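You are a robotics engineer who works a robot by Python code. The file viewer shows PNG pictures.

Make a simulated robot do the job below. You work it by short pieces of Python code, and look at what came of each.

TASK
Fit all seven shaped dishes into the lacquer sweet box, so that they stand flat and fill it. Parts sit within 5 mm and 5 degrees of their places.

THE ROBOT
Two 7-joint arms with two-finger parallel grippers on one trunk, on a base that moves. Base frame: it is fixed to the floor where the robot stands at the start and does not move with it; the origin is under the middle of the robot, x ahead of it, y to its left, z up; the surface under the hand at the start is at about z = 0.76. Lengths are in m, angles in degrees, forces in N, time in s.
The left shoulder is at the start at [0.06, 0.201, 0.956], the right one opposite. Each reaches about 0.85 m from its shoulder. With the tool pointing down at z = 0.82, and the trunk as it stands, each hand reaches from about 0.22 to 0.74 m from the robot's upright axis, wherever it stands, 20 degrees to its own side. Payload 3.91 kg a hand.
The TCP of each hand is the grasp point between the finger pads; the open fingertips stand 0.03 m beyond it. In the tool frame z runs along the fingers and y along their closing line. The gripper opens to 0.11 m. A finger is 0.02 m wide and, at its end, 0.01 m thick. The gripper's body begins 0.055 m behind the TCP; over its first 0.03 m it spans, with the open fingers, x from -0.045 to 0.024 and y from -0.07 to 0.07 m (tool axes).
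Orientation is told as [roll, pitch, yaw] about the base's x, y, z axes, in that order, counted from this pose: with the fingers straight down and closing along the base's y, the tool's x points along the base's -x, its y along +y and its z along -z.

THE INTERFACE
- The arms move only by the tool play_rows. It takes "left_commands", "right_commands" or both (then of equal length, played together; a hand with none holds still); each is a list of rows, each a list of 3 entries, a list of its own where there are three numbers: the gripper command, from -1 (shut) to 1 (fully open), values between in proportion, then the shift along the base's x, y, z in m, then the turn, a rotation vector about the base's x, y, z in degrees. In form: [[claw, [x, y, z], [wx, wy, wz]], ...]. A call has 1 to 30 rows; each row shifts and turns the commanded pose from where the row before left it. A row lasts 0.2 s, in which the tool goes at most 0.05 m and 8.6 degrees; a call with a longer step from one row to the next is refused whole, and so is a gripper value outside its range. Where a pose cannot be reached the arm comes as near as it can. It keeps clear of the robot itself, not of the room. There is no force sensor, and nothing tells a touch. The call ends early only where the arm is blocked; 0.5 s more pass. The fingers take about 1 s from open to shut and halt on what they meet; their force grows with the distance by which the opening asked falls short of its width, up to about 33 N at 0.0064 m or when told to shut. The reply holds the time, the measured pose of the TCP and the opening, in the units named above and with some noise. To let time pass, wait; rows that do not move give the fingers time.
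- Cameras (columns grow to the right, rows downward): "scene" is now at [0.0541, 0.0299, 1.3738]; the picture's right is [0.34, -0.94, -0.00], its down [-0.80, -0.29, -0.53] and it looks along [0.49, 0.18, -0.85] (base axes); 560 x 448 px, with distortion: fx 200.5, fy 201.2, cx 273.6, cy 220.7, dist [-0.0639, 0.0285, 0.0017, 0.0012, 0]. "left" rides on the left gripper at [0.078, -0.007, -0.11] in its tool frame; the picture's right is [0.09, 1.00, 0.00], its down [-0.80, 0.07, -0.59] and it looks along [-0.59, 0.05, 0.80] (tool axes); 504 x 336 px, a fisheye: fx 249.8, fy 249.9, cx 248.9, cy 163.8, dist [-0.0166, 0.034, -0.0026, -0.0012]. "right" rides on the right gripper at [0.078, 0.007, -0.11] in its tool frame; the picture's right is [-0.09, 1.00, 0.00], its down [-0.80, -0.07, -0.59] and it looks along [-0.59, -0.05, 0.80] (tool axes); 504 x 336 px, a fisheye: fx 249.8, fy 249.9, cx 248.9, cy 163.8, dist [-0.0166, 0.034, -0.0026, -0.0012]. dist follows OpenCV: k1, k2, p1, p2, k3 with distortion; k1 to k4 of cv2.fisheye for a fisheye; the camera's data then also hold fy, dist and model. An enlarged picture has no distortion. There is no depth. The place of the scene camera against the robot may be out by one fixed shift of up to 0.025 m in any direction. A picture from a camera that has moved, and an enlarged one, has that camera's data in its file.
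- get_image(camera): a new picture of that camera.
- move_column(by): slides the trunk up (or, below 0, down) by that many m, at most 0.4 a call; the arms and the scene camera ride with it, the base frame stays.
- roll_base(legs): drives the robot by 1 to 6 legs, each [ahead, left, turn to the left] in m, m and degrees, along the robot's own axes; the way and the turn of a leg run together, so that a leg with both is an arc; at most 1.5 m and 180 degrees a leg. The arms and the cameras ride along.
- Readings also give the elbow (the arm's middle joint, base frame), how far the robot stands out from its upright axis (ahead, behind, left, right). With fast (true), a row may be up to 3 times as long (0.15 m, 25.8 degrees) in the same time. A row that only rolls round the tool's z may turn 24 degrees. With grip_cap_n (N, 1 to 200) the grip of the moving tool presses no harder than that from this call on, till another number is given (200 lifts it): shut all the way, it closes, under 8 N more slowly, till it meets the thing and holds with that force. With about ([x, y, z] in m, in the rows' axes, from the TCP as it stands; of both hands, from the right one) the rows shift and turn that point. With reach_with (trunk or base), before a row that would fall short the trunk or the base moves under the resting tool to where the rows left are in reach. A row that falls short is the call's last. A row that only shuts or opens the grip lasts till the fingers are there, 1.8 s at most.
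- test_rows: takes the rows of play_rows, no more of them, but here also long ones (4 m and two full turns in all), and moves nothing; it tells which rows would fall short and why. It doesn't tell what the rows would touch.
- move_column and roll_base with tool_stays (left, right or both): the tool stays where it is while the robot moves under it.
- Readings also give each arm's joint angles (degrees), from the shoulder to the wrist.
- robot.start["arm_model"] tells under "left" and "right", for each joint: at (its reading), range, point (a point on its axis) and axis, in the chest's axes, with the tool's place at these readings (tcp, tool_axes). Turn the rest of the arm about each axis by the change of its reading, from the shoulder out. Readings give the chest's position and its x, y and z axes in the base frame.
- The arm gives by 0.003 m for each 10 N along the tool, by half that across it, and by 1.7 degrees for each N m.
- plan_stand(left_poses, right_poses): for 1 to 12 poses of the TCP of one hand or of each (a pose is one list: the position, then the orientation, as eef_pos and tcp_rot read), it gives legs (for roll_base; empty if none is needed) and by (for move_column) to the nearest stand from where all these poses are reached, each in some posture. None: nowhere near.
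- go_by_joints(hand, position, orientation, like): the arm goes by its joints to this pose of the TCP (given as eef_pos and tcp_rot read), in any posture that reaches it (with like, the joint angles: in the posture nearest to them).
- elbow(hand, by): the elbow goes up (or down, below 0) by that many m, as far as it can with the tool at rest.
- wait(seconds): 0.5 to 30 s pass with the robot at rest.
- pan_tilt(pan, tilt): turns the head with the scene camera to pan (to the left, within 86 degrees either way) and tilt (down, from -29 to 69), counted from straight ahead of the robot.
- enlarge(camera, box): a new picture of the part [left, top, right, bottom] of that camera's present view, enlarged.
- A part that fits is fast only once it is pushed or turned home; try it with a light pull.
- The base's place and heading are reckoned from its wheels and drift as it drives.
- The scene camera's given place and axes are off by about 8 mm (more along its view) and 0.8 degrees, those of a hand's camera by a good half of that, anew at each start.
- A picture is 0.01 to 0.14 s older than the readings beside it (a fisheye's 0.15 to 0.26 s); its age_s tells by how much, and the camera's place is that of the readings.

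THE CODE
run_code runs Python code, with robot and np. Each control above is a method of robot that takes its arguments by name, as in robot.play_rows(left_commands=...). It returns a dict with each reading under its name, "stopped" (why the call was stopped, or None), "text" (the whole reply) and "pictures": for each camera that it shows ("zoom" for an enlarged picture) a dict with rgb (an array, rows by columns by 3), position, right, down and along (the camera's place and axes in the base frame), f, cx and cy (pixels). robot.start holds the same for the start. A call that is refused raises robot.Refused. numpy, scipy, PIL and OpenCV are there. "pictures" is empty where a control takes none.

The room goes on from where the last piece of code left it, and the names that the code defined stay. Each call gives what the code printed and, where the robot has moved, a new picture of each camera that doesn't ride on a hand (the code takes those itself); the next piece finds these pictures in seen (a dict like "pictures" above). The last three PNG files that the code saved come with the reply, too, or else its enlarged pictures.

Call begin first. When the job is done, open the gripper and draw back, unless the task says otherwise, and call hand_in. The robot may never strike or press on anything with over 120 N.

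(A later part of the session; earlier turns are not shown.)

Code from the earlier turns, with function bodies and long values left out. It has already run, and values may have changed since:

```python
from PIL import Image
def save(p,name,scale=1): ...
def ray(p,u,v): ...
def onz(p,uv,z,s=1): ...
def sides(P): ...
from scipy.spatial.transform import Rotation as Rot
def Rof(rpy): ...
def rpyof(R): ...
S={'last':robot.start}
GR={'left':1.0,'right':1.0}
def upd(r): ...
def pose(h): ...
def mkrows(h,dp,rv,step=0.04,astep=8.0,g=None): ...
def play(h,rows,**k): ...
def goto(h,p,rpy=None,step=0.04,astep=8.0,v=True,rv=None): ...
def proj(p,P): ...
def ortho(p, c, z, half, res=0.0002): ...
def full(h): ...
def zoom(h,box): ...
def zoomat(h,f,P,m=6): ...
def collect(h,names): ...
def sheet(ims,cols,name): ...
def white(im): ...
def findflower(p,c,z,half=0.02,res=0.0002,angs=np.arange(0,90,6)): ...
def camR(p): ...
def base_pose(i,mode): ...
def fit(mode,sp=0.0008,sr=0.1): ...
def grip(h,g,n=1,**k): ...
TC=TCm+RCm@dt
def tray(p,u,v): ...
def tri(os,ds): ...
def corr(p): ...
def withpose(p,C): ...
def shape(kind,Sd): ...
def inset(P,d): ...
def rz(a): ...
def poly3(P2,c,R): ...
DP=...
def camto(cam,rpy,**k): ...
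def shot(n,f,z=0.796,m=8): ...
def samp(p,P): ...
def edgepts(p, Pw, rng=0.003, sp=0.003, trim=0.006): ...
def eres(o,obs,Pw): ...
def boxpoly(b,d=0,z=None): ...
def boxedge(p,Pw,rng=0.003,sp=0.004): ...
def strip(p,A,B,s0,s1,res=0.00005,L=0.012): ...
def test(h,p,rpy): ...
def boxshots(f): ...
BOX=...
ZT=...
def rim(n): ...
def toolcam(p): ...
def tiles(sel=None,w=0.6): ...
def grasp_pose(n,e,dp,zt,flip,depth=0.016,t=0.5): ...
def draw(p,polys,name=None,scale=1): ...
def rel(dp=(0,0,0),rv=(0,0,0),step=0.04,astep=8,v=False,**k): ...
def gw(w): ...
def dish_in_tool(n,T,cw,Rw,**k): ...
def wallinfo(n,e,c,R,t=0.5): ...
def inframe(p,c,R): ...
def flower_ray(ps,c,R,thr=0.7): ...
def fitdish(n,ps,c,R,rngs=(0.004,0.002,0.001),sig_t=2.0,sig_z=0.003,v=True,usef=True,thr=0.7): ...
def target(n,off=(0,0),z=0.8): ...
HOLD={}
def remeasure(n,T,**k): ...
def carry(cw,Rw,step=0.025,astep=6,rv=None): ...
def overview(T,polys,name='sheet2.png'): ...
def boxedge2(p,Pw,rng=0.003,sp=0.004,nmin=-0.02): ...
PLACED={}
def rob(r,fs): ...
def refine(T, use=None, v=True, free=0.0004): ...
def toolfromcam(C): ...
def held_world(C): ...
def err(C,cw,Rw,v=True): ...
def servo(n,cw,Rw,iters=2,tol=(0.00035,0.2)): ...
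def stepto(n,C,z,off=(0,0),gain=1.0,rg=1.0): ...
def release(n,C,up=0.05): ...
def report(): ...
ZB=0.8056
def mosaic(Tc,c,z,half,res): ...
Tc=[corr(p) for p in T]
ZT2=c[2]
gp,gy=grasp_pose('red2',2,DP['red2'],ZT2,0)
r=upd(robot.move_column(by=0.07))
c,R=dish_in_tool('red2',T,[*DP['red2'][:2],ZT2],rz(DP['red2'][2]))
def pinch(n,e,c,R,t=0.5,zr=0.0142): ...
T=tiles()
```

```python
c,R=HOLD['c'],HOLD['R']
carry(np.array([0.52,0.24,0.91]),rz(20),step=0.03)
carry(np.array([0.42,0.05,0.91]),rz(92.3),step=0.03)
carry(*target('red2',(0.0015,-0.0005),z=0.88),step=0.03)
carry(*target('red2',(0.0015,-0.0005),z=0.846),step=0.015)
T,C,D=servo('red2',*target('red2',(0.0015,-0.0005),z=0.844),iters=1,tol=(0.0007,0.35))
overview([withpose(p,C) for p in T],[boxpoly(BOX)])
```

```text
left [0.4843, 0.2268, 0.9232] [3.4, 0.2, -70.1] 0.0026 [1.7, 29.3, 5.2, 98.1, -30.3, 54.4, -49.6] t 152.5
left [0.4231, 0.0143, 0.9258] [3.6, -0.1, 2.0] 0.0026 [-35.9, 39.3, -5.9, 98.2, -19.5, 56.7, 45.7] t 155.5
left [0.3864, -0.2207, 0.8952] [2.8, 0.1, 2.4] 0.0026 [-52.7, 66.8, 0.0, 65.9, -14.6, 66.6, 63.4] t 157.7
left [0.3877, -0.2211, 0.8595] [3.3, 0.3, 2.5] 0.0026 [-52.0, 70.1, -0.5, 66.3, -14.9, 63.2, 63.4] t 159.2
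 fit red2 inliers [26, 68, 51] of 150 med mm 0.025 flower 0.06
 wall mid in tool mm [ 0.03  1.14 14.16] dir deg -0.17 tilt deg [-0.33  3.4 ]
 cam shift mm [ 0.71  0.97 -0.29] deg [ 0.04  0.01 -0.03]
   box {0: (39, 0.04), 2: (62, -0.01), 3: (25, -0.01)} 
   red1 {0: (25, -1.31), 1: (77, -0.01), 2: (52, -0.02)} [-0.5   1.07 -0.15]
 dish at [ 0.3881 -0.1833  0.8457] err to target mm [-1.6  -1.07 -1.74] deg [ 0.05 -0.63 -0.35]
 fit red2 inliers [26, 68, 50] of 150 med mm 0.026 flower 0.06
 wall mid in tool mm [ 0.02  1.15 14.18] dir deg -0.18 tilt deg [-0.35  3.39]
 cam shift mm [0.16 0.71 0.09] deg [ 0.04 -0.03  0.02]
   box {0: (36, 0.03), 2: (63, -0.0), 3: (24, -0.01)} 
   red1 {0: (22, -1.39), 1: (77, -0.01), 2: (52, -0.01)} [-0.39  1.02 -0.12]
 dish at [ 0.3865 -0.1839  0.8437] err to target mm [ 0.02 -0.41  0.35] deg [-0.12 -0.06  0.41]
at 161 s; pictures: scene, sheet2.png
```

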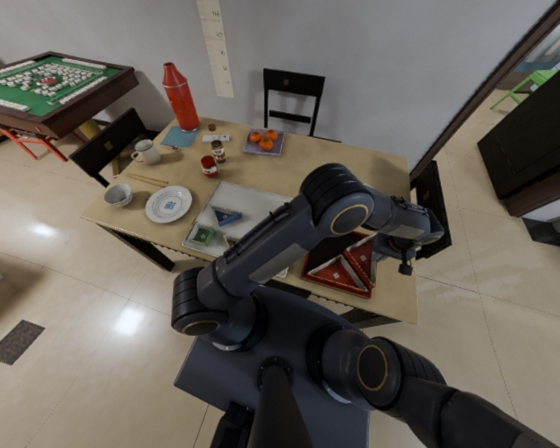

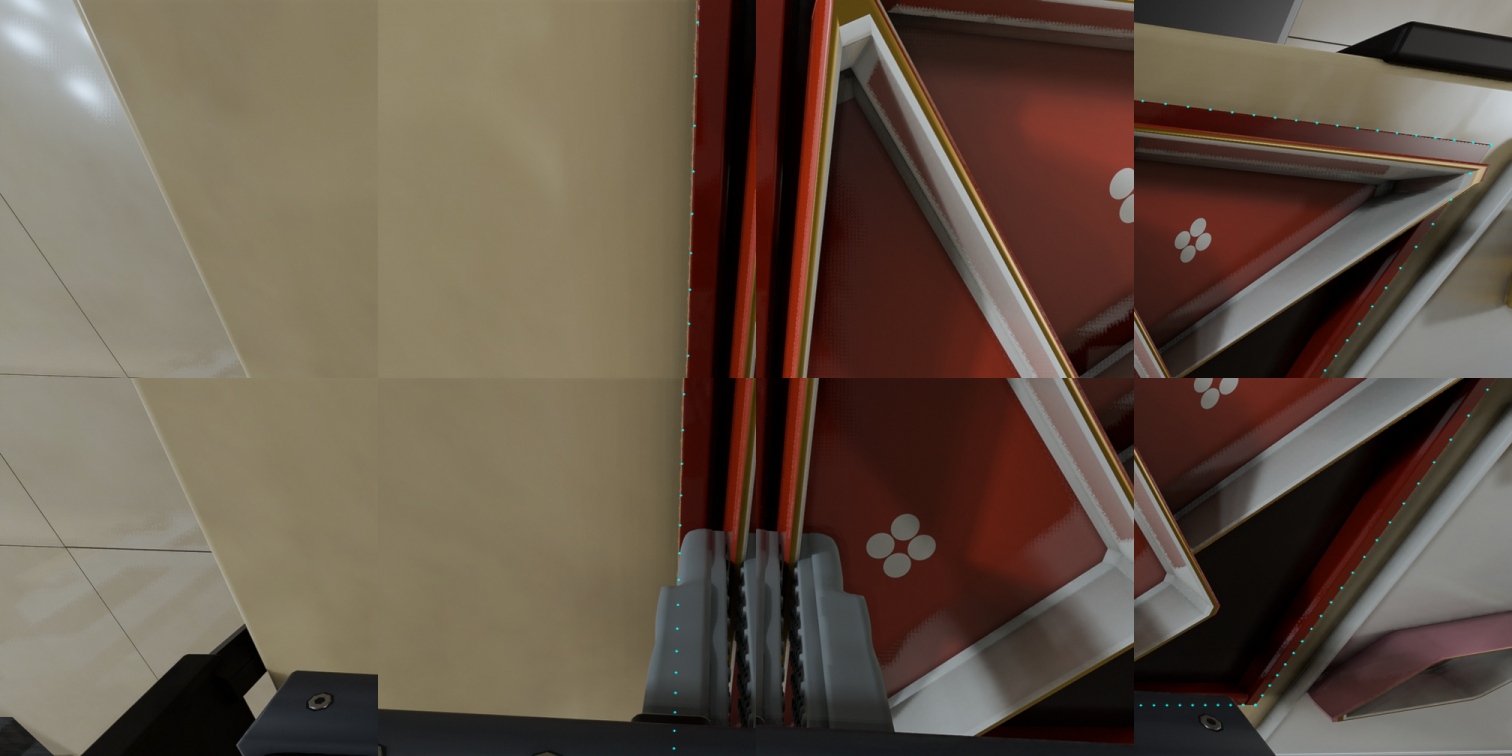

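```python
T,C,D=stepto('red2',C,0.824,off=(0.001,-0.0002),gain=0.8,rg=0.6)
T,C,D=stepto('red2',C,0.812,off=(-0.0004,-0.0002),gain=0.8,rg=0.6)
overview([withpose(p,C) for p in T],[boxpoly(BOX)])
```

```text
fit red2 inliers [26, 68, 53] of 152 med mm 0.026 flower 0.06
 wall mid in tool mm [ 0.03  1.14 14.17] dir deg -0.18 tilt deg [-0.35  3.38]
 cam shift mm [ 0.4   0.42 -0.49] deg [ 0.21 -0.16  0.  ]
   box {0: (30, -0.06), 2: (56, -0.1), 3: (24, -0.02)} 
   red1 {0: (73, 0.08), 1: (69, 0.07), 2: (48, 0.1)} [-0.32  0.62  0.01]
 dish at [ 0.3863 -0.1839  0.8237] err to target mm [-0.27 -0.17  0.28] deg [-0.02 -0.01 -0.08]
 fit red2 inliers [26, 68, 49] of 150 med mm 0.027 flower 0.06
 wall mid in tool mm [ 0.01  1.14 14.13] dir deg -0.19 tilt deg [-0.38  3.39]
 cam shift mm [ 0.1   0.31 -0.97] deg [ 0.15 -0.12  0.04]
   box {0: (28, -0.05), 2: (46, -0.1), 3: (23, -0.01)} 
   red1 {0: (72, 0.08), 1: (60, 0.08), 2: (44, 0.1)} [-0.28  0.55  0.02]
 dish at [ 0.3843 -0.1836  0.8118] err to target mm [ 0.25 -0.55  0.2 ] deg [-0.03 -0.07 -0.11]
at 164 s; pictures: scene, sheet2.png
```

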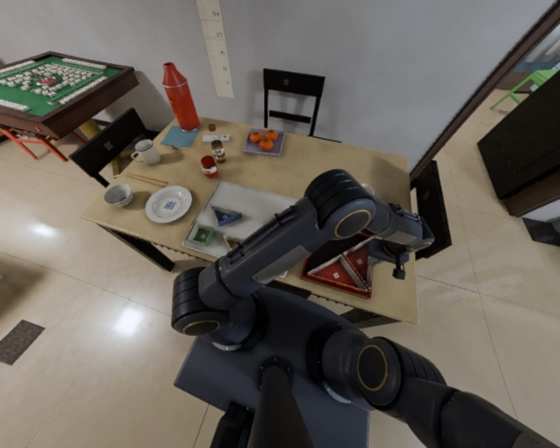

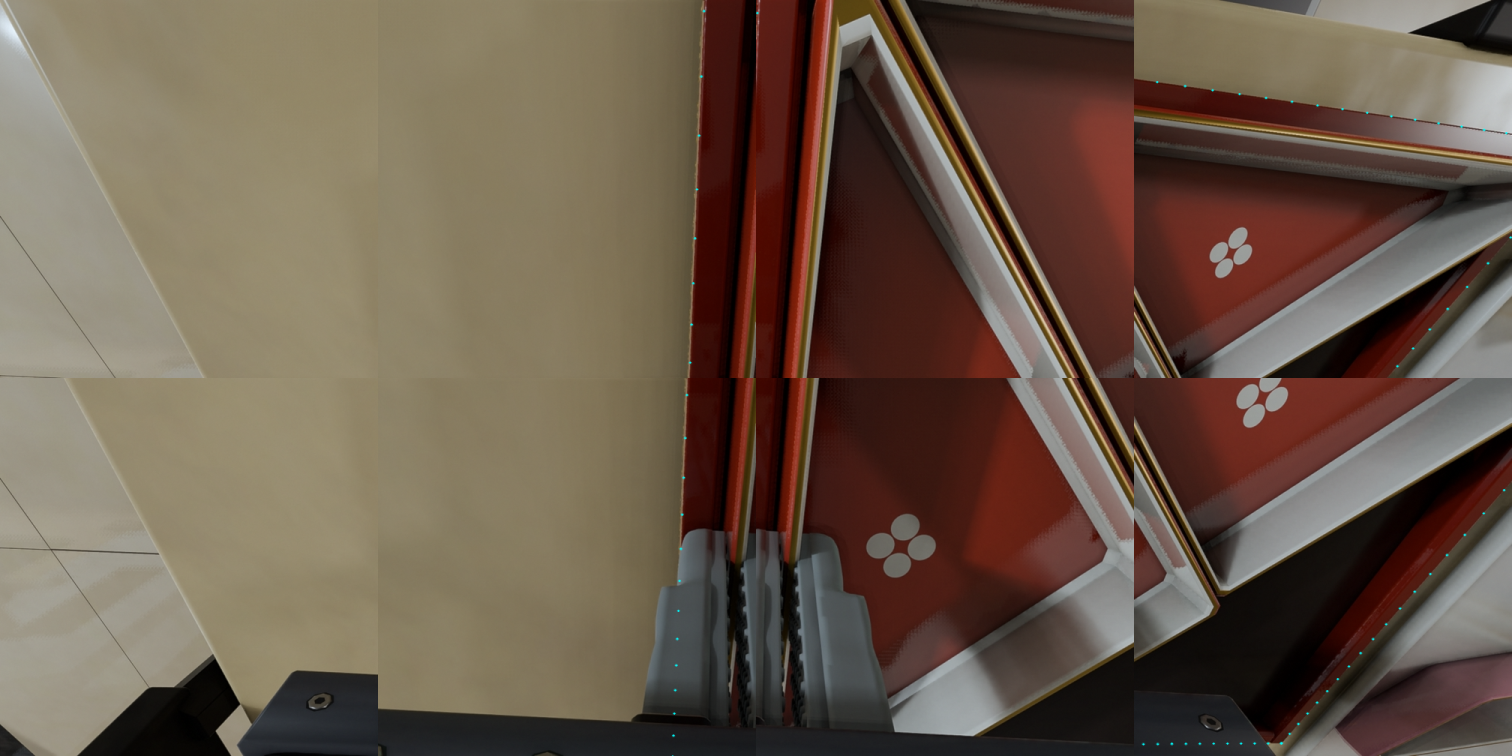

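```python
T,C,D=stepto('red2',C,0.8050,off=(-0.0008,-0.0004),gain=0.8,rg=0.3)
c,R=held_world(C)
if c[2]<0.8068:
    release('red2',C)
    def survey(cam=(0.335,-0.11,1.07),rpy=(0,10,0),v=True):
        GR['left']=1.0
        camto(cam,list(rpy),v=False); T=tiles(); C,D=refine(T,free=0.002,v=v); PLACED.update(D); report()
        Image.fromarray(mosaic([withpose(p,C) for p in T],BOX,ZB,0.135,0.00025)).save('a.png'); return T,C
    T,C=survey()
    for n in PLACED:
        c,R=fitdish(n,[withpose(p,C) for p in T],[*PLACED[n][:2],ZB],rz(PLACED[n][2])); print(c,np.degrees(R[:2,2]))
```

```text
fit red2 inliers [26, 68, 50] of 150 med mm 0.026 flower 0.06
 wall mid in tool mm [-0.    1.13 14.19] dir deg -0.17 tilt deg [-0.45  3.35]
 cam shift mm [ 0.43  0.79 -0.96] deg [ 0.16 -0.1  -0.01]
   box {0: (27, -0.04), 2: (45, -0.08), 3: (22, -0.02)} 
   red1 {0: (71, 0.09), 1: (54, 0.07), 2: (41, 0.08)} [-0.36  0.49  0.02]
 dish at [ 0.384  -0.184   0.8055] err to target mm [ 0.15 -0.37 -0.47] deg [-0.1  -0.17 -0.07]
0.0138
 cam shift mm [0.46 0.24 0.11] deg [0.03 0.03 0.03]
   box {0: (108, -0.0), 1: (59, 0.01), 2: (60, -0.02), 3: (61, 0.01)} 
   red1 {0: (57, 0.02), 1: (70, 0.01), 2: (72, 0.01)} [-0.37  0.26  0.  ]
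   red2 {0: (45, 0.02), 1: (61, 0.01), 2: (121, 0.0)} [ 0.15 -0.7  -0.13]
red1 off mm [-0.89  0.03] deg 0.04
red2 off mm [-0.82 -0.74] deg -0.06
 fit red1 inliers [57, 71, 72] of 200 med mm 0.013 flower 0.02
[ 0.3079 -0.1136  0.8056] [0.0892 0.0288]
 fit red2 inliers [44, 61, 122] of 228 med mm 0.017 flower 0.04
[ 0.3842 -0.1846  0.8057] [ 0.09   -0.0887]
at 171 s; pictures: scene, a.png
```

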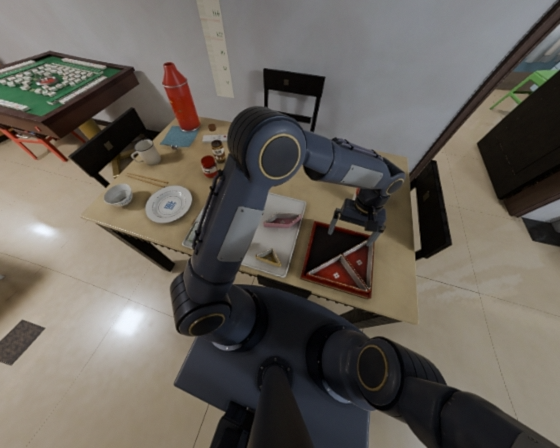

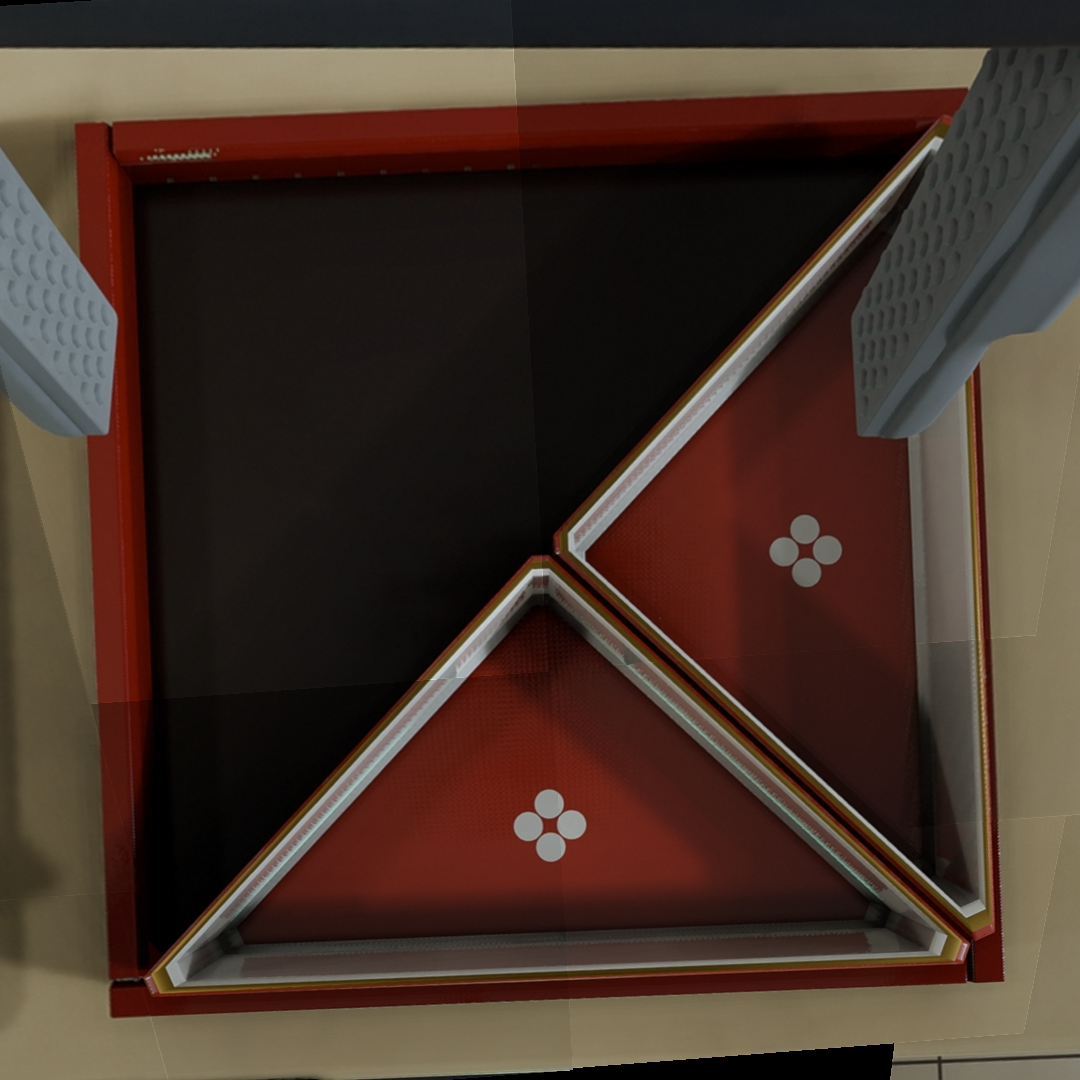

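```python
def hover(n,e,flip,t=0.5,zt=None,w=0.016):
    zt=ZT if zt is None else zt
    gp,gy=grasp_pose(n,e,DP[n],zt,flip,t=t); gy=(gy+180)%360-180; print(gp,gy)
    GR['left']=gw(w)
    goto('left',[gp[0],gp[1],0.92],[0,0,gy]); goto('left',gp+[0,0,0.03],[0,0,gy],step=0.025)
    T=tiles(); c,R=dish_in_tool(n,T,[*DP[n][:2],zt],rz(DP[n][2]),sig_t=0.5); wallinfo(n,e,c,R,t)
    overview([toolcam(p) for p in T],[poly3(rim(n),c,R)])
    return c,R
c,R=hover('y1',2,180)
```

```text
[0.3144 0.2778 0.8127] -83.7092222154804
left [0.3143, 0.2802, 0.9208] [0.0, -0.4, -83.4] 0.0154 [10.4, 5.3, 1.3, 128.5, -27.6, 46.4, -73.2] t 173.9
left [0.3132, 0.2768, 0.8427] [0.1, 0.1, -83.9] 0.0154 [10.8, 18.9, -3.7, 132.3, -39.5, 29.4, -63.4] t 175.1
 fit y1 inliers [27, 10, 64] of 101 med mm 0.024 flower 0.0
 wall mid in tool mm [ 1.25  1.12 44.49] dir deg -0.29 tilt deg [-0.04  0.16]
at 176 s; pictures: scene, sheet2.png
```

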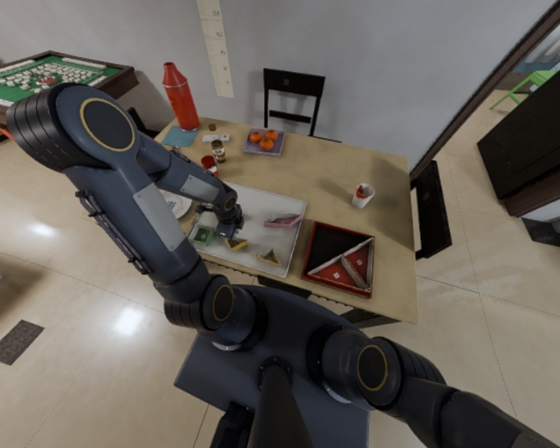

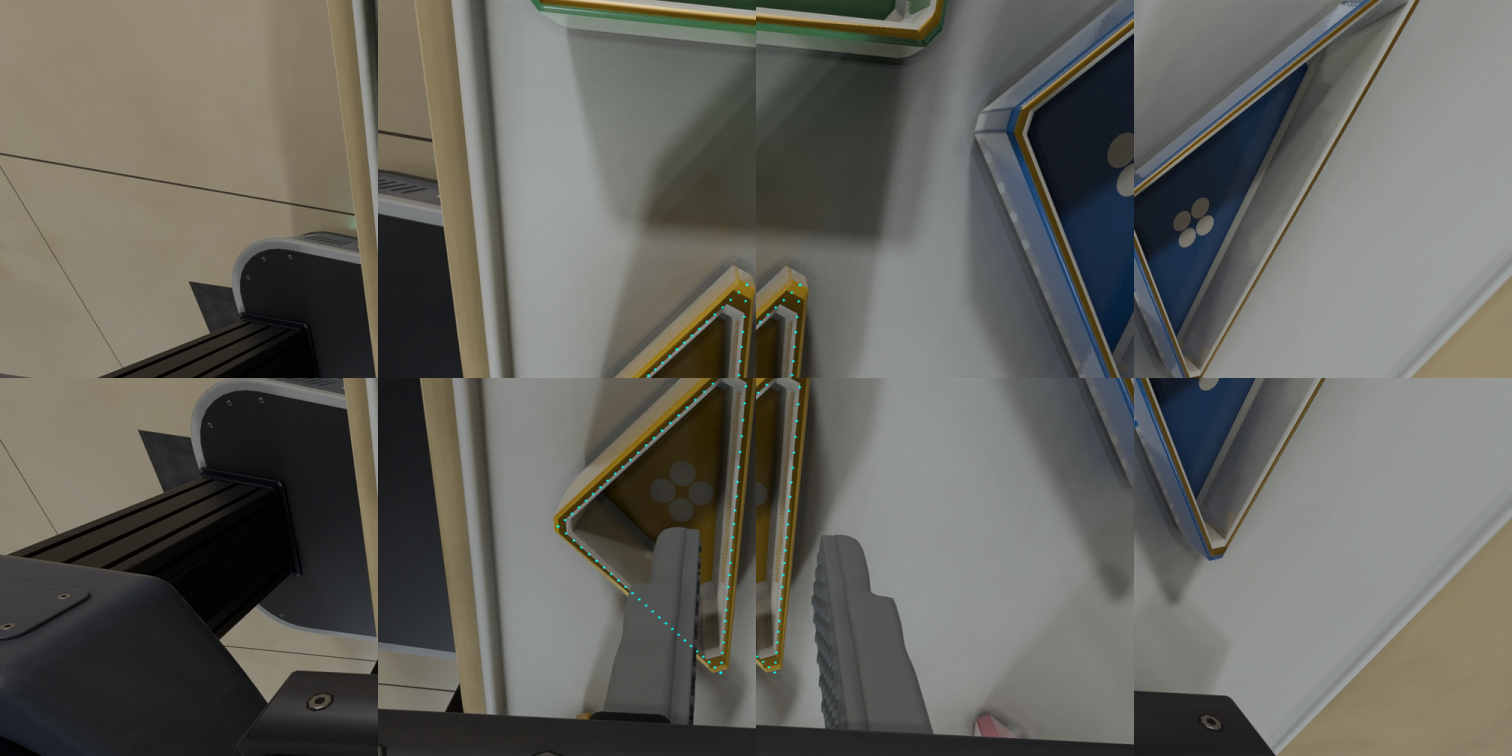

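```python
pinch('y1',2,c,R)
rel([0,0,0.02],step=0.007); rel([0,0,0.06],step=0.025,v=True)
T=tiles(); remeasure('y1',T,sig_t=1.5,sig_z=0.001,thr=0.6)
overview([toolcam(p) for p in T],[poly3(rim('y1'),HOLD['c'],HOLD['R'])])
```

```text
wall mid in tool mm [ 1.25  1.12 44.49] dir deg -0.29 tilt deg [-0.04  0.16]
[0.3155, 0.2781, 0.8126] [0.2, 0.1, -83.9] 0.0154
width 0.0025
[0.316, 0.2773, 0.8926] [0.2, 0.2, -83.9] 0.0025
 fit y1 inliers [22, 12, 33] of 79 med mm 0.026 flower None
 wall mid in tool mm [-0.6   0.29 12.68] dir deg -0.28 tilt deg [-0.17  0.37]
at 181 s; pictures: scene, sheet2.png
```

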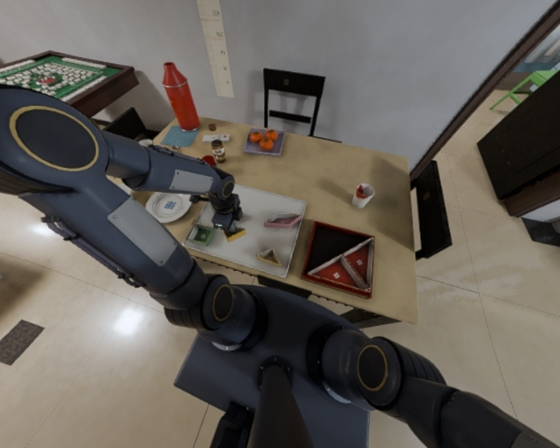

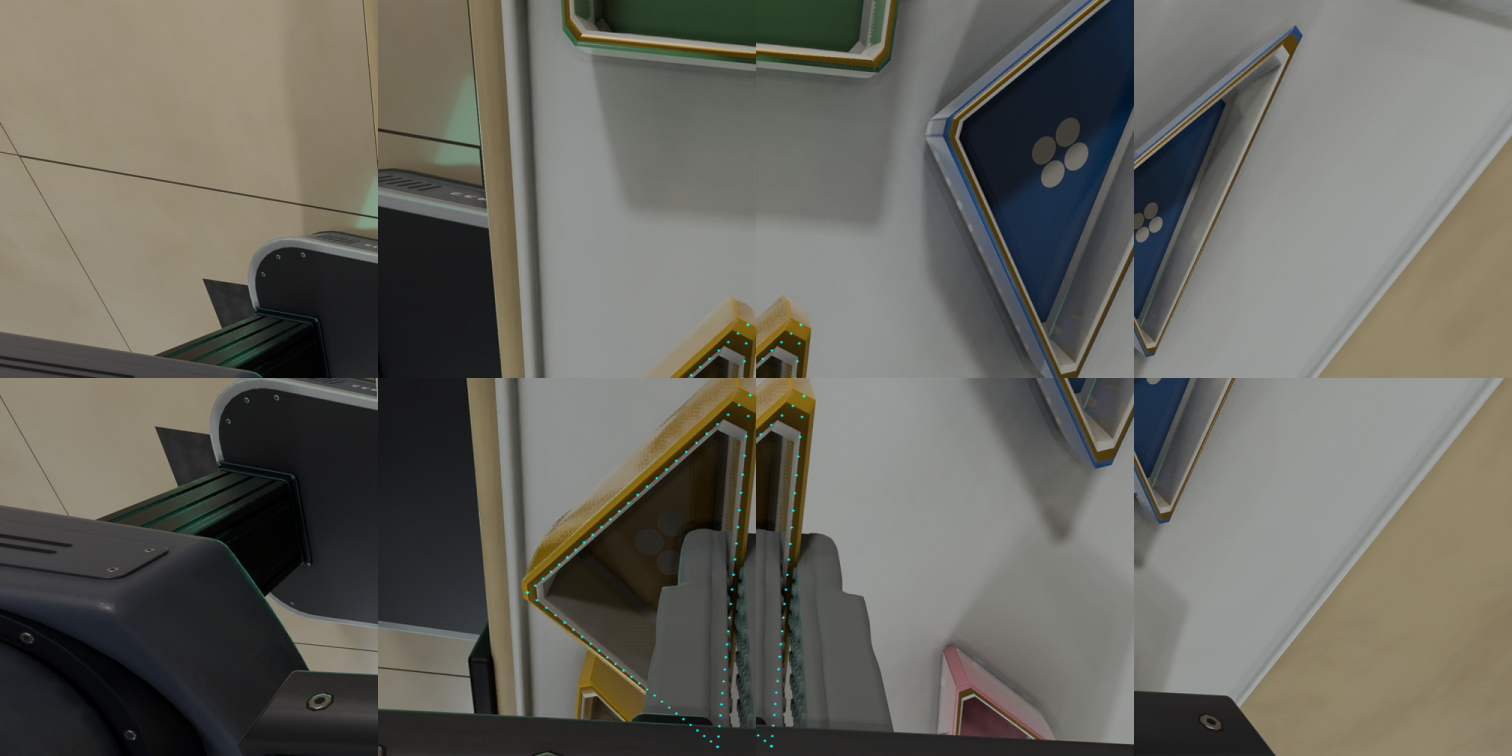

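```python
def remeasure(n,T,**k):
    kk=dict(sig_t=1.0,sig_z=0.001,thr=0.6); kk.update(k)
    HOLD['c'],HOLD['R']=fitdish(n,[toolcam(p) for p in T],HOLD['c'],HOLD['R'],**kk); wallinfo(n,HOLD['e'],HOLD['c'],HOLD['R'],HOLD.get('t',0.5))
a,b=fitdish('y1',[toolcam(p) for p in T],HOLD['c'],HOLD['R'],thr=0.3); wallinfo('y1',2,a,b)
carry(*target('y1',(0.001,0.001),z=0.885),step=0.03)
carry(*target('y1',(0.001,0.001),z=0.846),step=0.015)
T,C,D=servo('y1',*target('y1',(0.001,0.001),z=0.844),iters=1,tol=(0.001,0.5))
overview([withpose(p,C) for p in T],[boxpoly(BOX)])
```

```text
fit y1 inliers [22, 12, 30] of 75 med mm 0.026 flower 0.01
 wall mid in tool mm [-0.67  0.28 13.25] dir deg -0.14 tilt deg [-0.05  1.26]
left [0.4349, -0.1082, 0.8984] [0.3, -0.4, -87.8] 0.0025 [-32.0, 55.3, 13.0, 82.5, -30.2, 59.9, -27.9] t 184.2
left [0.4364, -0.1052, 0.8567] [0.2, 0.1, -88.1] 0.0025 [-31.3, 59.2, 11.6, 83.6, -31.8, 55.3, -27.3] t 185.2
 fit y1 inliers [25, 11, 34] of 86 med mm 0.066 flower None
 wall mid in tool mm [-0.18  0.29 11.35] dir deg -0.61 tilt deg [-0.95 -1.09]
 cam shift mm [-0.03 -0.39 -0.26] deg [ 0.01  0.02 -0.02]
   box {1: (58, 0.0), 2: (23, -0.01), 3: (2, -0.16)} 
   red1 {0: (44, 0.68), 1: (80, 0.0), 2: (86, 0.0)} [-0.29 -0.11 -0.02]
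   red2 {0: (4, 0.84), 1: (44, 0.01)} [-0.56  0.66 -0.03]
 dish at [ 0.4207 -0.1069  0.8459] err to target mm [-1.05 -1.2  -1.94] deg [-1.13  1.28 -0.17]
 fit y1 inliers [25, 11, 35] of 88 med mm 0.068 flower None
 wall mid in tool mm [0.27 0.33 9.93] dir deg -0.96 tilt deg [-1.65 -2.43]
 cam shift mm [-0.22 -0.03 -1.01] deg [ 0.09 -0.17 -0.03]
   box {1: (63, -0.01), 2: (24, -0.02), 3: (2, -1.03)} 
   red1 {0: (47, 0.03), 1: (78, 0.03), 2: (84, 0.03)} [ 1.24 -0.26 -0.05]
   red2 {0: (4, 0.64), 1: (45, 0.0)} [-0.44  1.1  -0.03]
 dish at [ 0.42   -0.1077  0.8443] err to target mm [-0.37 -0.39 -0.29] deg [-0.54  1.6  -0.52]
at 187 s; pictures: scene, sheet2.png
```

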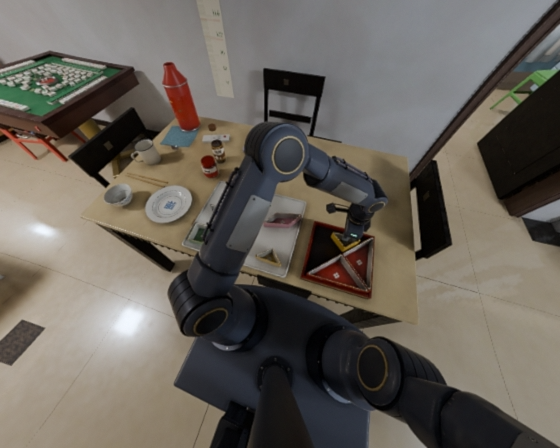

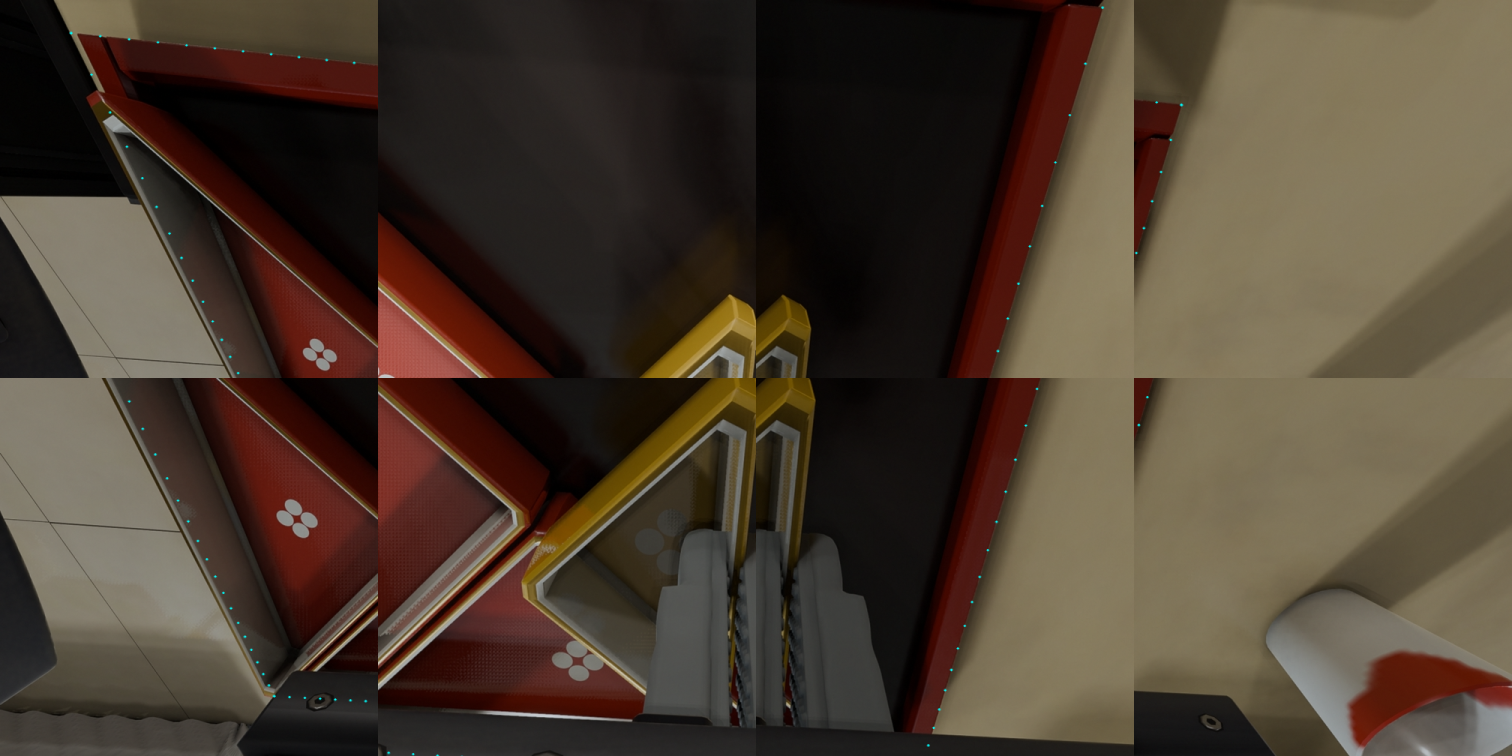

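```python
def level(R,tx=0,ty=0):
    zt=np.array([np.radians(tx),np.radians(ty),-1.]); zt/=np.linalg.norm(zt); ax=np.cross(R[:,2],zt)
    return Rot.from_rotvec(ax).as_matrix()@R
def fixhold(T,tx=0,ty=0,sig_t=0.15,sig_z=0.002,thr=0.6,c=None,R=None):
    n=HOLD['n']; c=HOLD['c'] if c is None else c; R=HOLD['R'] if R is None else R
    HOLD['c'],HOLD['R']=fitdish(n,[toolcam(p) for p in T],c,level(R,tx,ty),sig_t=sig_t,sig_z=sig_z,thr=thr); wallinfo(n,HOLD['e'],HOLD['c'],HOLD['R'],HOLD.get('t',0.5))
def remeasure(n,T):
    Pw=poly3(rim(n),HOLD['c'],HOLD['R']); ob=sum([edgepts(toolcam(p),Pw,0.0015) for p in T],[])
    if not ob: print(' NO EDGES in hand'); return
    r=eres(TC,ob,Pw)*1e3; e=np.array([a for a,b in ob])
    print(' in-hand residual mm',{int(k):(int((e==k).sum()),round(float(np.median(r[e==k])),2)) for k in sorted(set(e))})
_refine=refine
def refine(T,use=None,v=True,free=0.00008): return _refine(T,use,v,free)
fixhold(T,0,-0.2,c=a,R=b,thr=0.3)
T,C,D=servo('y1',*target('y1',(0.001,0.001),z=0.843),iters=1,tol=(0.0007,0.5))
```

```text
fit y1 inliers [22, 12, 27] of 79 med mm 0.035 flower 0.16
 wall mid in tool mm [-0.67  0.12 13.01] dir deg -0.11 tilt deg [-0.13  0.49]
 in-hand residual mm {0: (22, -0.02), 1: (12, -0.04), 2: (44, 0.03)}
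 cam shift mm [ 0.67 -0.13 -0.47] deg [0.06 0.13 0.02]
   box {1: (64, 0.03), 2: (24, -0.1), 3: (2, 0.08)} 
   red1 {0: (48, 1.43), 1: (78, -0.01), 2: (85, 0.0)} [ 0.02 -0.08  0.02]
   red2 {0: (4, 0.84), 1: (45, 0.29)} [-0.2   0.21 -0.09]
 dish at [ 0.4201 -0.1087  0.8426] err to target mm [-0.44  0.57  0.4 ] deg [ 1.1  -1.57  0.26]
 in-hand residual mm {0: (22, -0.0), 1: (12, -0.04), 2: (44, 0.02)}
 cam shift mm [ 1.13 -0.55  0.15] deg [ 0.03  0.04 -0.03]
   box {1: (59, 0.02), 2: (23, -0.06), 3: (2, -0.27)} 
   red1 {0: (43, 1.38), 1: (80, -0.01), 2: (85, 0.0)} [ 0.01 -0.06  0.03]
   red2 {0: (3, 0.3), 1: (41, 0.49)} [-0.14  0.16 -0.04]
 dish at [ 0.4201 -0.1077  0.8432] err to target mm [-0.43 -0.35 -0.19] deg [-0.14 -0.06  0.31]
at 189 s; pictures: scene, 613_zoom.png, 614_zoom.png, 615_zoom.png
```

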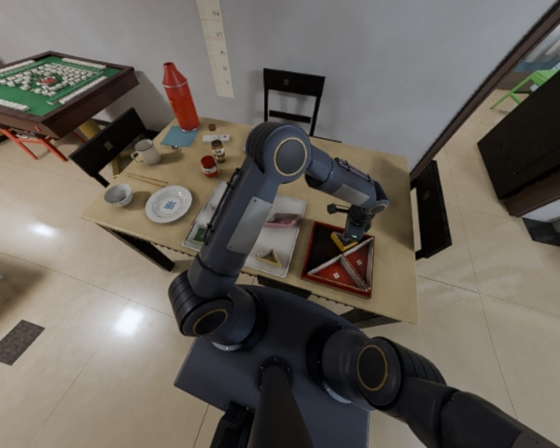

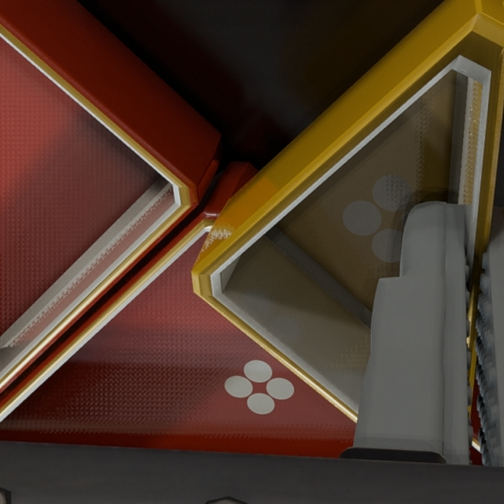

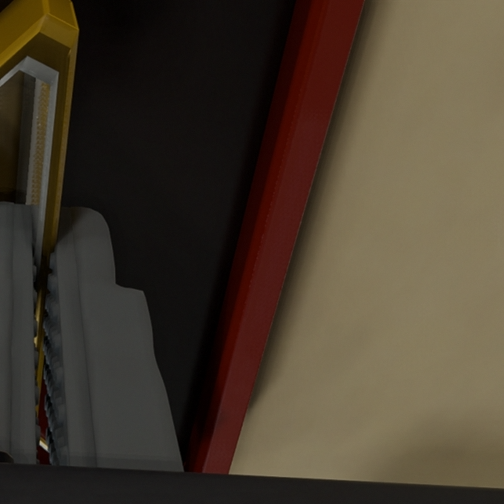

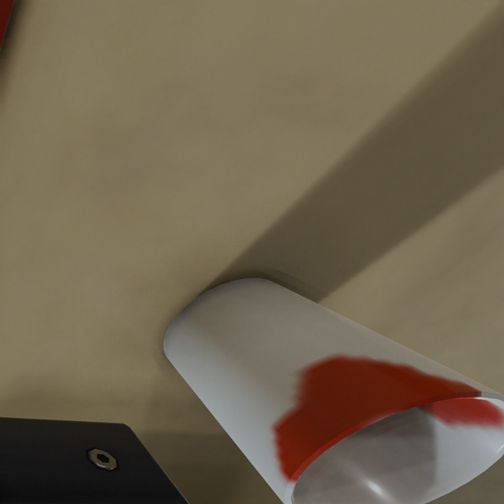

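```python
T,C,D=stepto('y1',C,0.815,off=(0.0003,0.0003),gain=0.8,rg=0.5)
T,C,D=stepto('y1',C,0.808,off=(-0.0009,-0.0009),gain=0.8,rg=0.5)
T,C,D=stepto('y1',C,0.8052,off=(-0.001,-0.001),gain=0.7,rg=0.3)
overview([withpose(p,C) for p in T],[boxpoly(BOX)])
```

```text
in-hand residual mm {0: (22, 0.04), 1: (12, -0.06), 2: (42, -0.02)}
 cam shift mm [ 0.7   0.17 -0.19] deg [ 0.   -0.04 -0.08]
   box {1: (68, 0.01), 2: (23, -0.04)} 
   red1 {0: (30, 1.36), 1: (73, -0.02), 2: (80, 0.01)} [-0.01 -0.09  0.02]
   red2 {0: (13, 0.41), 1: (29, 0.66)} [-0.07  0.15  0.01]
 dish at [ 0.4187 -0.1082  0.8152] err to target mm [ 0.26 -0.62 -0.23] deg [-0.15 -0.02  0.33]
 in-hand residual mm {0: (26, 0.07), 1: (12, 1.37), 2: (42, -0.05)}
 cam shift mm [ 0.55  0.05 -0.41] deg [-0.02  0.   -0.02]
   box {1: (67, 0.02), 2: (12, -0.05)} 
   red1 {0: (29, 1.32), 1: (68, -0.02), 2: (72, -0.0)} [-0.01 -0.09 -0.02]
   red2 {0: (13, 0.12), 1: (26, 0.73)} [-0.06  0.12  0.02]
 dish at [ 0.4181 -0.1096  0.808 ] err to target mm [-0.31 -0.44  0.03] deg [-0.18 -0.01 -0.16]
 in-hand residual mm {0: (26, 0.08), 1: (12, 1.33), 2: (40, -0.07)}
 cam shift mm [ 0.16 -0.49 -0.2 ] deg [ 0.04 -0.02 -0.03]
   box {1: (69, 0.0), 2: (8, -0.11)} 
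   red1 {0: (28, 1.4), 1: (67, -0.02), 2: (70, 0.0)} [ 0.   -0.07 -0.04]
   red2 {0: (13, 0.13), 1: (25, 0.7)} [-0.06  0.13  0.02]
 dish at [ 0.4173 -0.1099  0.8061] err to target mm [ 0.46 -0.26 -0.85] deg [ 0.15  0.1  -0.15]
at 194 s; pictures: scene, sheet2.png
```

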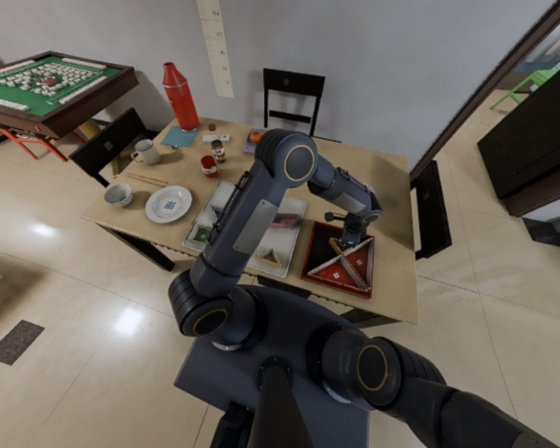

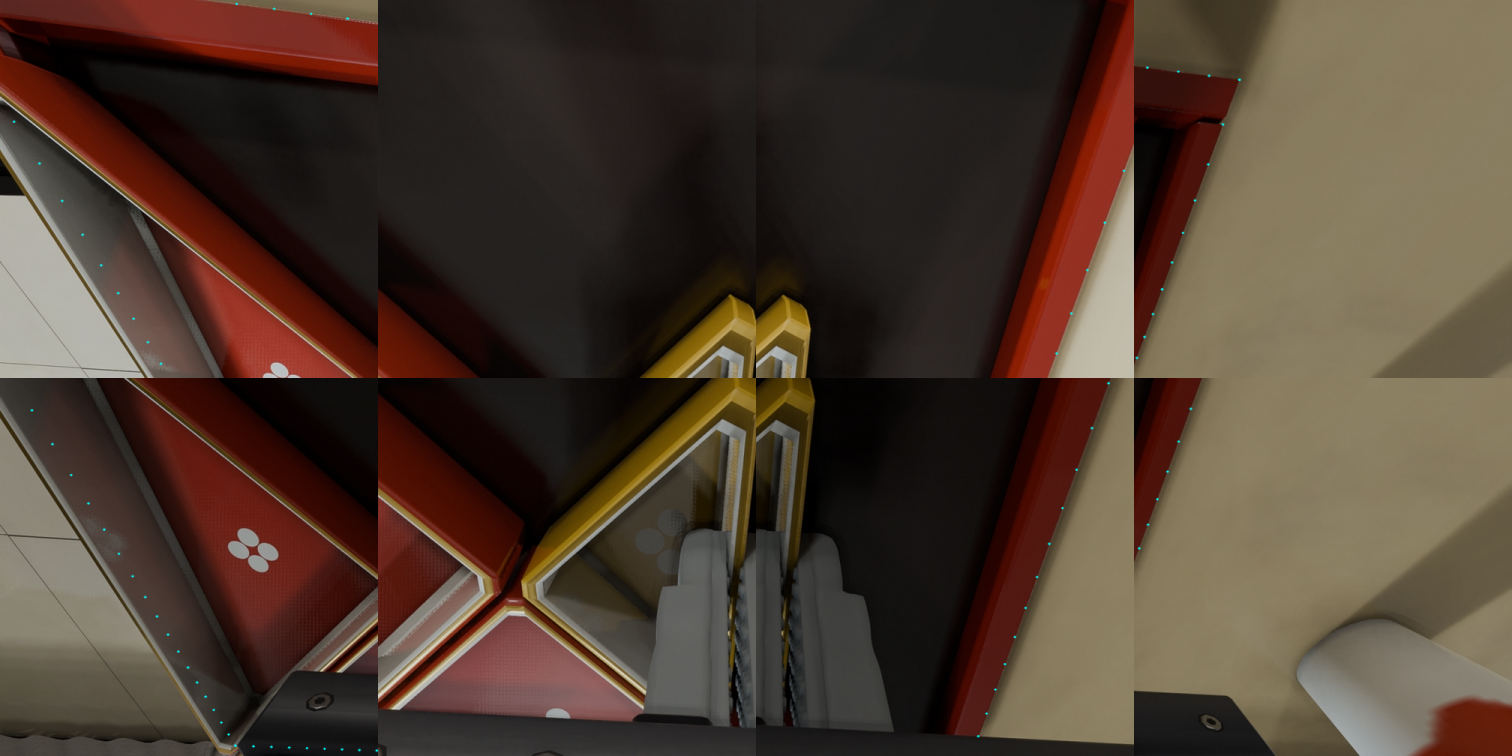

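```python
release('y1',C)
T,C=survey()
```

```text
0.0136
 cam shift mm [ 0.7  -0.18 -0.69] deg [0.01 0.07 0.  ]
   box {0: (109, -0.0), 1: (59, 0.01), 2: (59, -0.02), 3: (60, 0.02)} 
   red1 {0: (57, 0.01), 1: (71, -0.0), 2: (73, 0.0)} [-0.02  0.    0.  ]
   red2 {0: (45, 0.02), 1: (62, 0.02), 2: (127, 0.01)} [-0.02  0.01  0.  ]
   y1 {0: (26, 0.01), 1: (19, 0.03), 2: (34, 0.02)} [ 0.01  0.08 -0.04]
red1 off mm [-0.91  0.03] deg 0.04
red2 off mm [-0.84 -0.73] deg -0.06
y1 off mm [-1.44 -0.63] deg 0.12
at 201 s; pictures: scene, a.png
```

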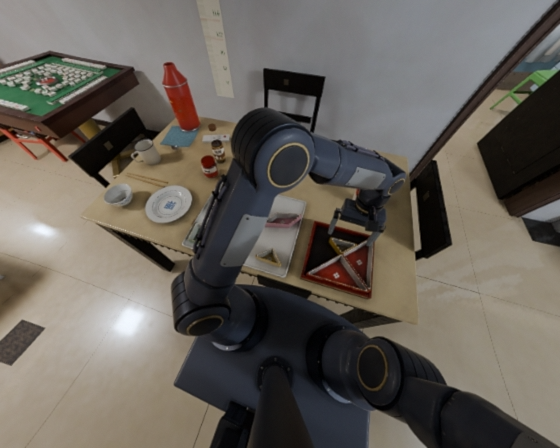

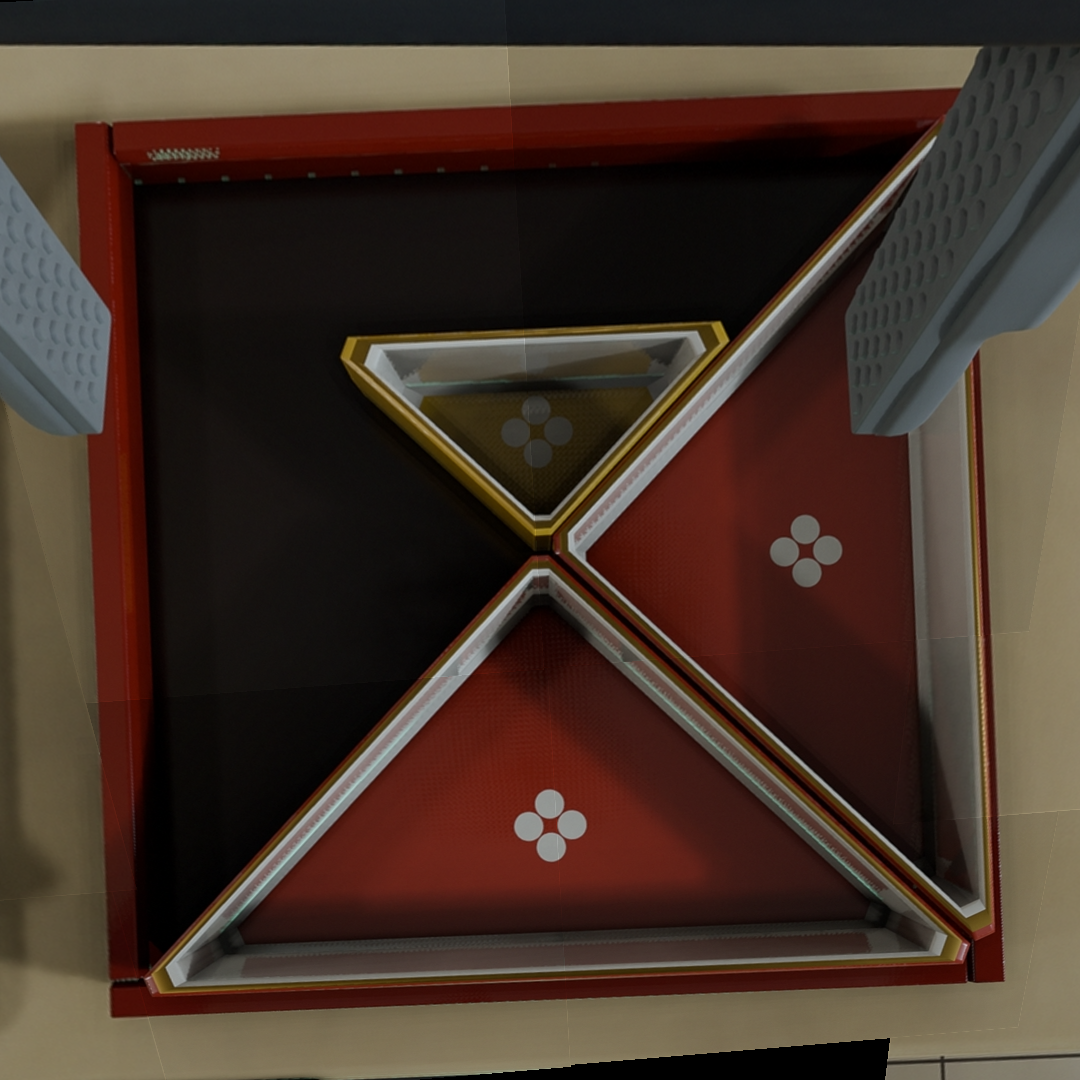

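```python
c,R=hover('green',1,180)
```

```text
[0.3225 0.4145 0.8127] -83.60124018816208
left [0.3223, 0.4142, 0.9196] [0.0, 0.0, -83.6] 0.0157 [18.9, 8.2, -14.9, 114.8, -19.8, 47.6, -104.8] t 204.8
left [0.3227, 0.414, 0.8408] [0.0, 0.0, -83.6] 0.0157 [22.8, 19.7, -16.0, 117.6, -19.8, 32.6, -105.1] t 206.7
 fit green inliers [12, 42, 38, 26] of 118 med mm 0.031 flower 0.03
 wall mid in tool mm [ 0.99  0.3  42.99] dir deg 0.18 tilt deg [ 0.09 -0.19]
at 207 s; pictures: scene, sheet2.png
```

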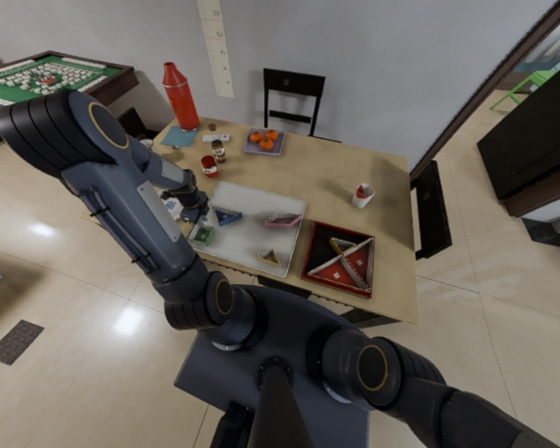

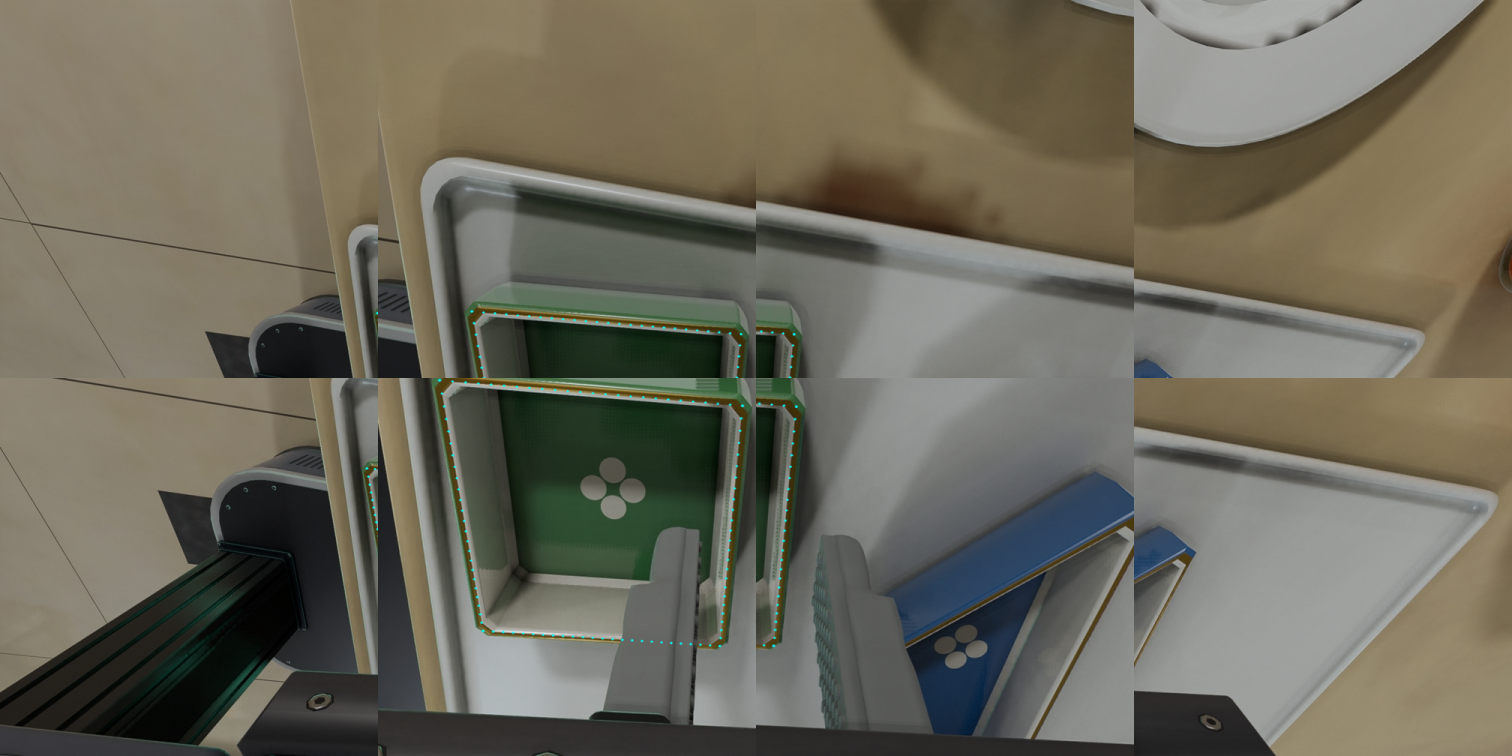

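```python
pinch('green',1,c,R)
rel([0,0,0.02],step=0.007); rel([0,0,0.065],step=0.025,v=True)
T=tiles(); fixhold(T,0,-1.5,sig_t=2)
OFF=(0.0,0.0012)
carry(*target('green',OFF,z=0.885),step=0.03)
carry(*target('green',OFF,z=0.846),step=0.015)
T,C,D=servo('green',*target('green',OFF,z=0.844),iters=1,tol=(0.0005,0.4))
overview([withpose(p,C) for p in T],[boxpoly(BOX),poly3(rim('green'),*held_world(C))])
```

```text
wall mid in tool mm [ 0.99  0.3  42.99] dir deg 0.18 tilt deg [ 0.09 -0.19]
[0.321, 0.4164, 0.8118] [0.0, 0.0, -83.6] 0.0157
width 0.0025
[0.3214, 0.4154, 0.8989] [0.0, 0.0, -83.6] 0.0025
 fit green inliers [16, 18, 38, 45] of 121 med mm 0.03 flower 0.01
 wall mid in tool mm [-0.45 -0.86 13.86] dir deg -0.05 tilt deg [ 0.06 -2.65]
left [0.4058, -0.0271, 0.8987] [-2.5, 0.2, -42.9] 0.0025 [-36.8, 43.6, -4.1, 99.0, -14.7, 50.2, 1.7] t 215.3
left [0.4051, -0.0271, 0.8605] [-2.8, -0.2, -42.4] 0.0025 [-35.7, 47.8, -4.8, 100.7, -15.4, 43.7, 2.3] t 216.4
 in-hand residual mm {0: (16, -0.03), 1: (22, 0.03), 2: (36, -0.04), 3: (44, -0.06)}
 cam shift mm [ 0.19 -0.62 -0.02] deg [ 0.03 -0.04 -0.06]
   box {0: (1, -0.16), 1: (12, -0.15), 2: (56, 0.05), 3: (47, -0.08)} 
   red1 {0: (45, 1.12), 1: (51, -0.08), 2: (90, 0.04)} [-0.06 -0.18  0.04]
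   red2 {0: (3, -0.41), 1: (42, 0.42)} [-0.08  0.04 -0.13]
   y1 {1: (3, 0.56), 2: (5, 0.1)} [-0.   -0.01 -0.  ]
 dish at [ 0.3804 -0.0562  0.8458] err to target mm [-0.63  1.73 -1.8 ] deg [ 0.22  0.11 -0.27]
 in-hand residual mm {0: (16, -0.04), 1: (22, 0.02), 2: (36, -0.03), 3: (44, -0.07)}
 cam shift mm [0.37 0.13 0.07] deg [ 0.07 -0.02  0.04]
   box {0: (1, -0.04), 1: (12, -0.09), 2: (56, 0.03), 3: (46, -0.09)} 
   red1 {0: (46, 0.92), 1: (54, -0.09), 2: (86, 0.04)} [-0.08 -0.18  0.06]
   red2 {0: (3, -0.48), 1: (41, 0.61)} [-0.1   0.07 -0.1 ]
   y1 {1: (3, 0.62), 2: (4, 0.03)} [-0.01 -0.01 -0.  ]
 dish at [ 0.3795 -0.0535  0.8435] err to target mm [ 0.29 -0.94  0.5 ] deg [0.02 0.15 0.24]
at 219 s; pictures: scene, sheet2.png
```

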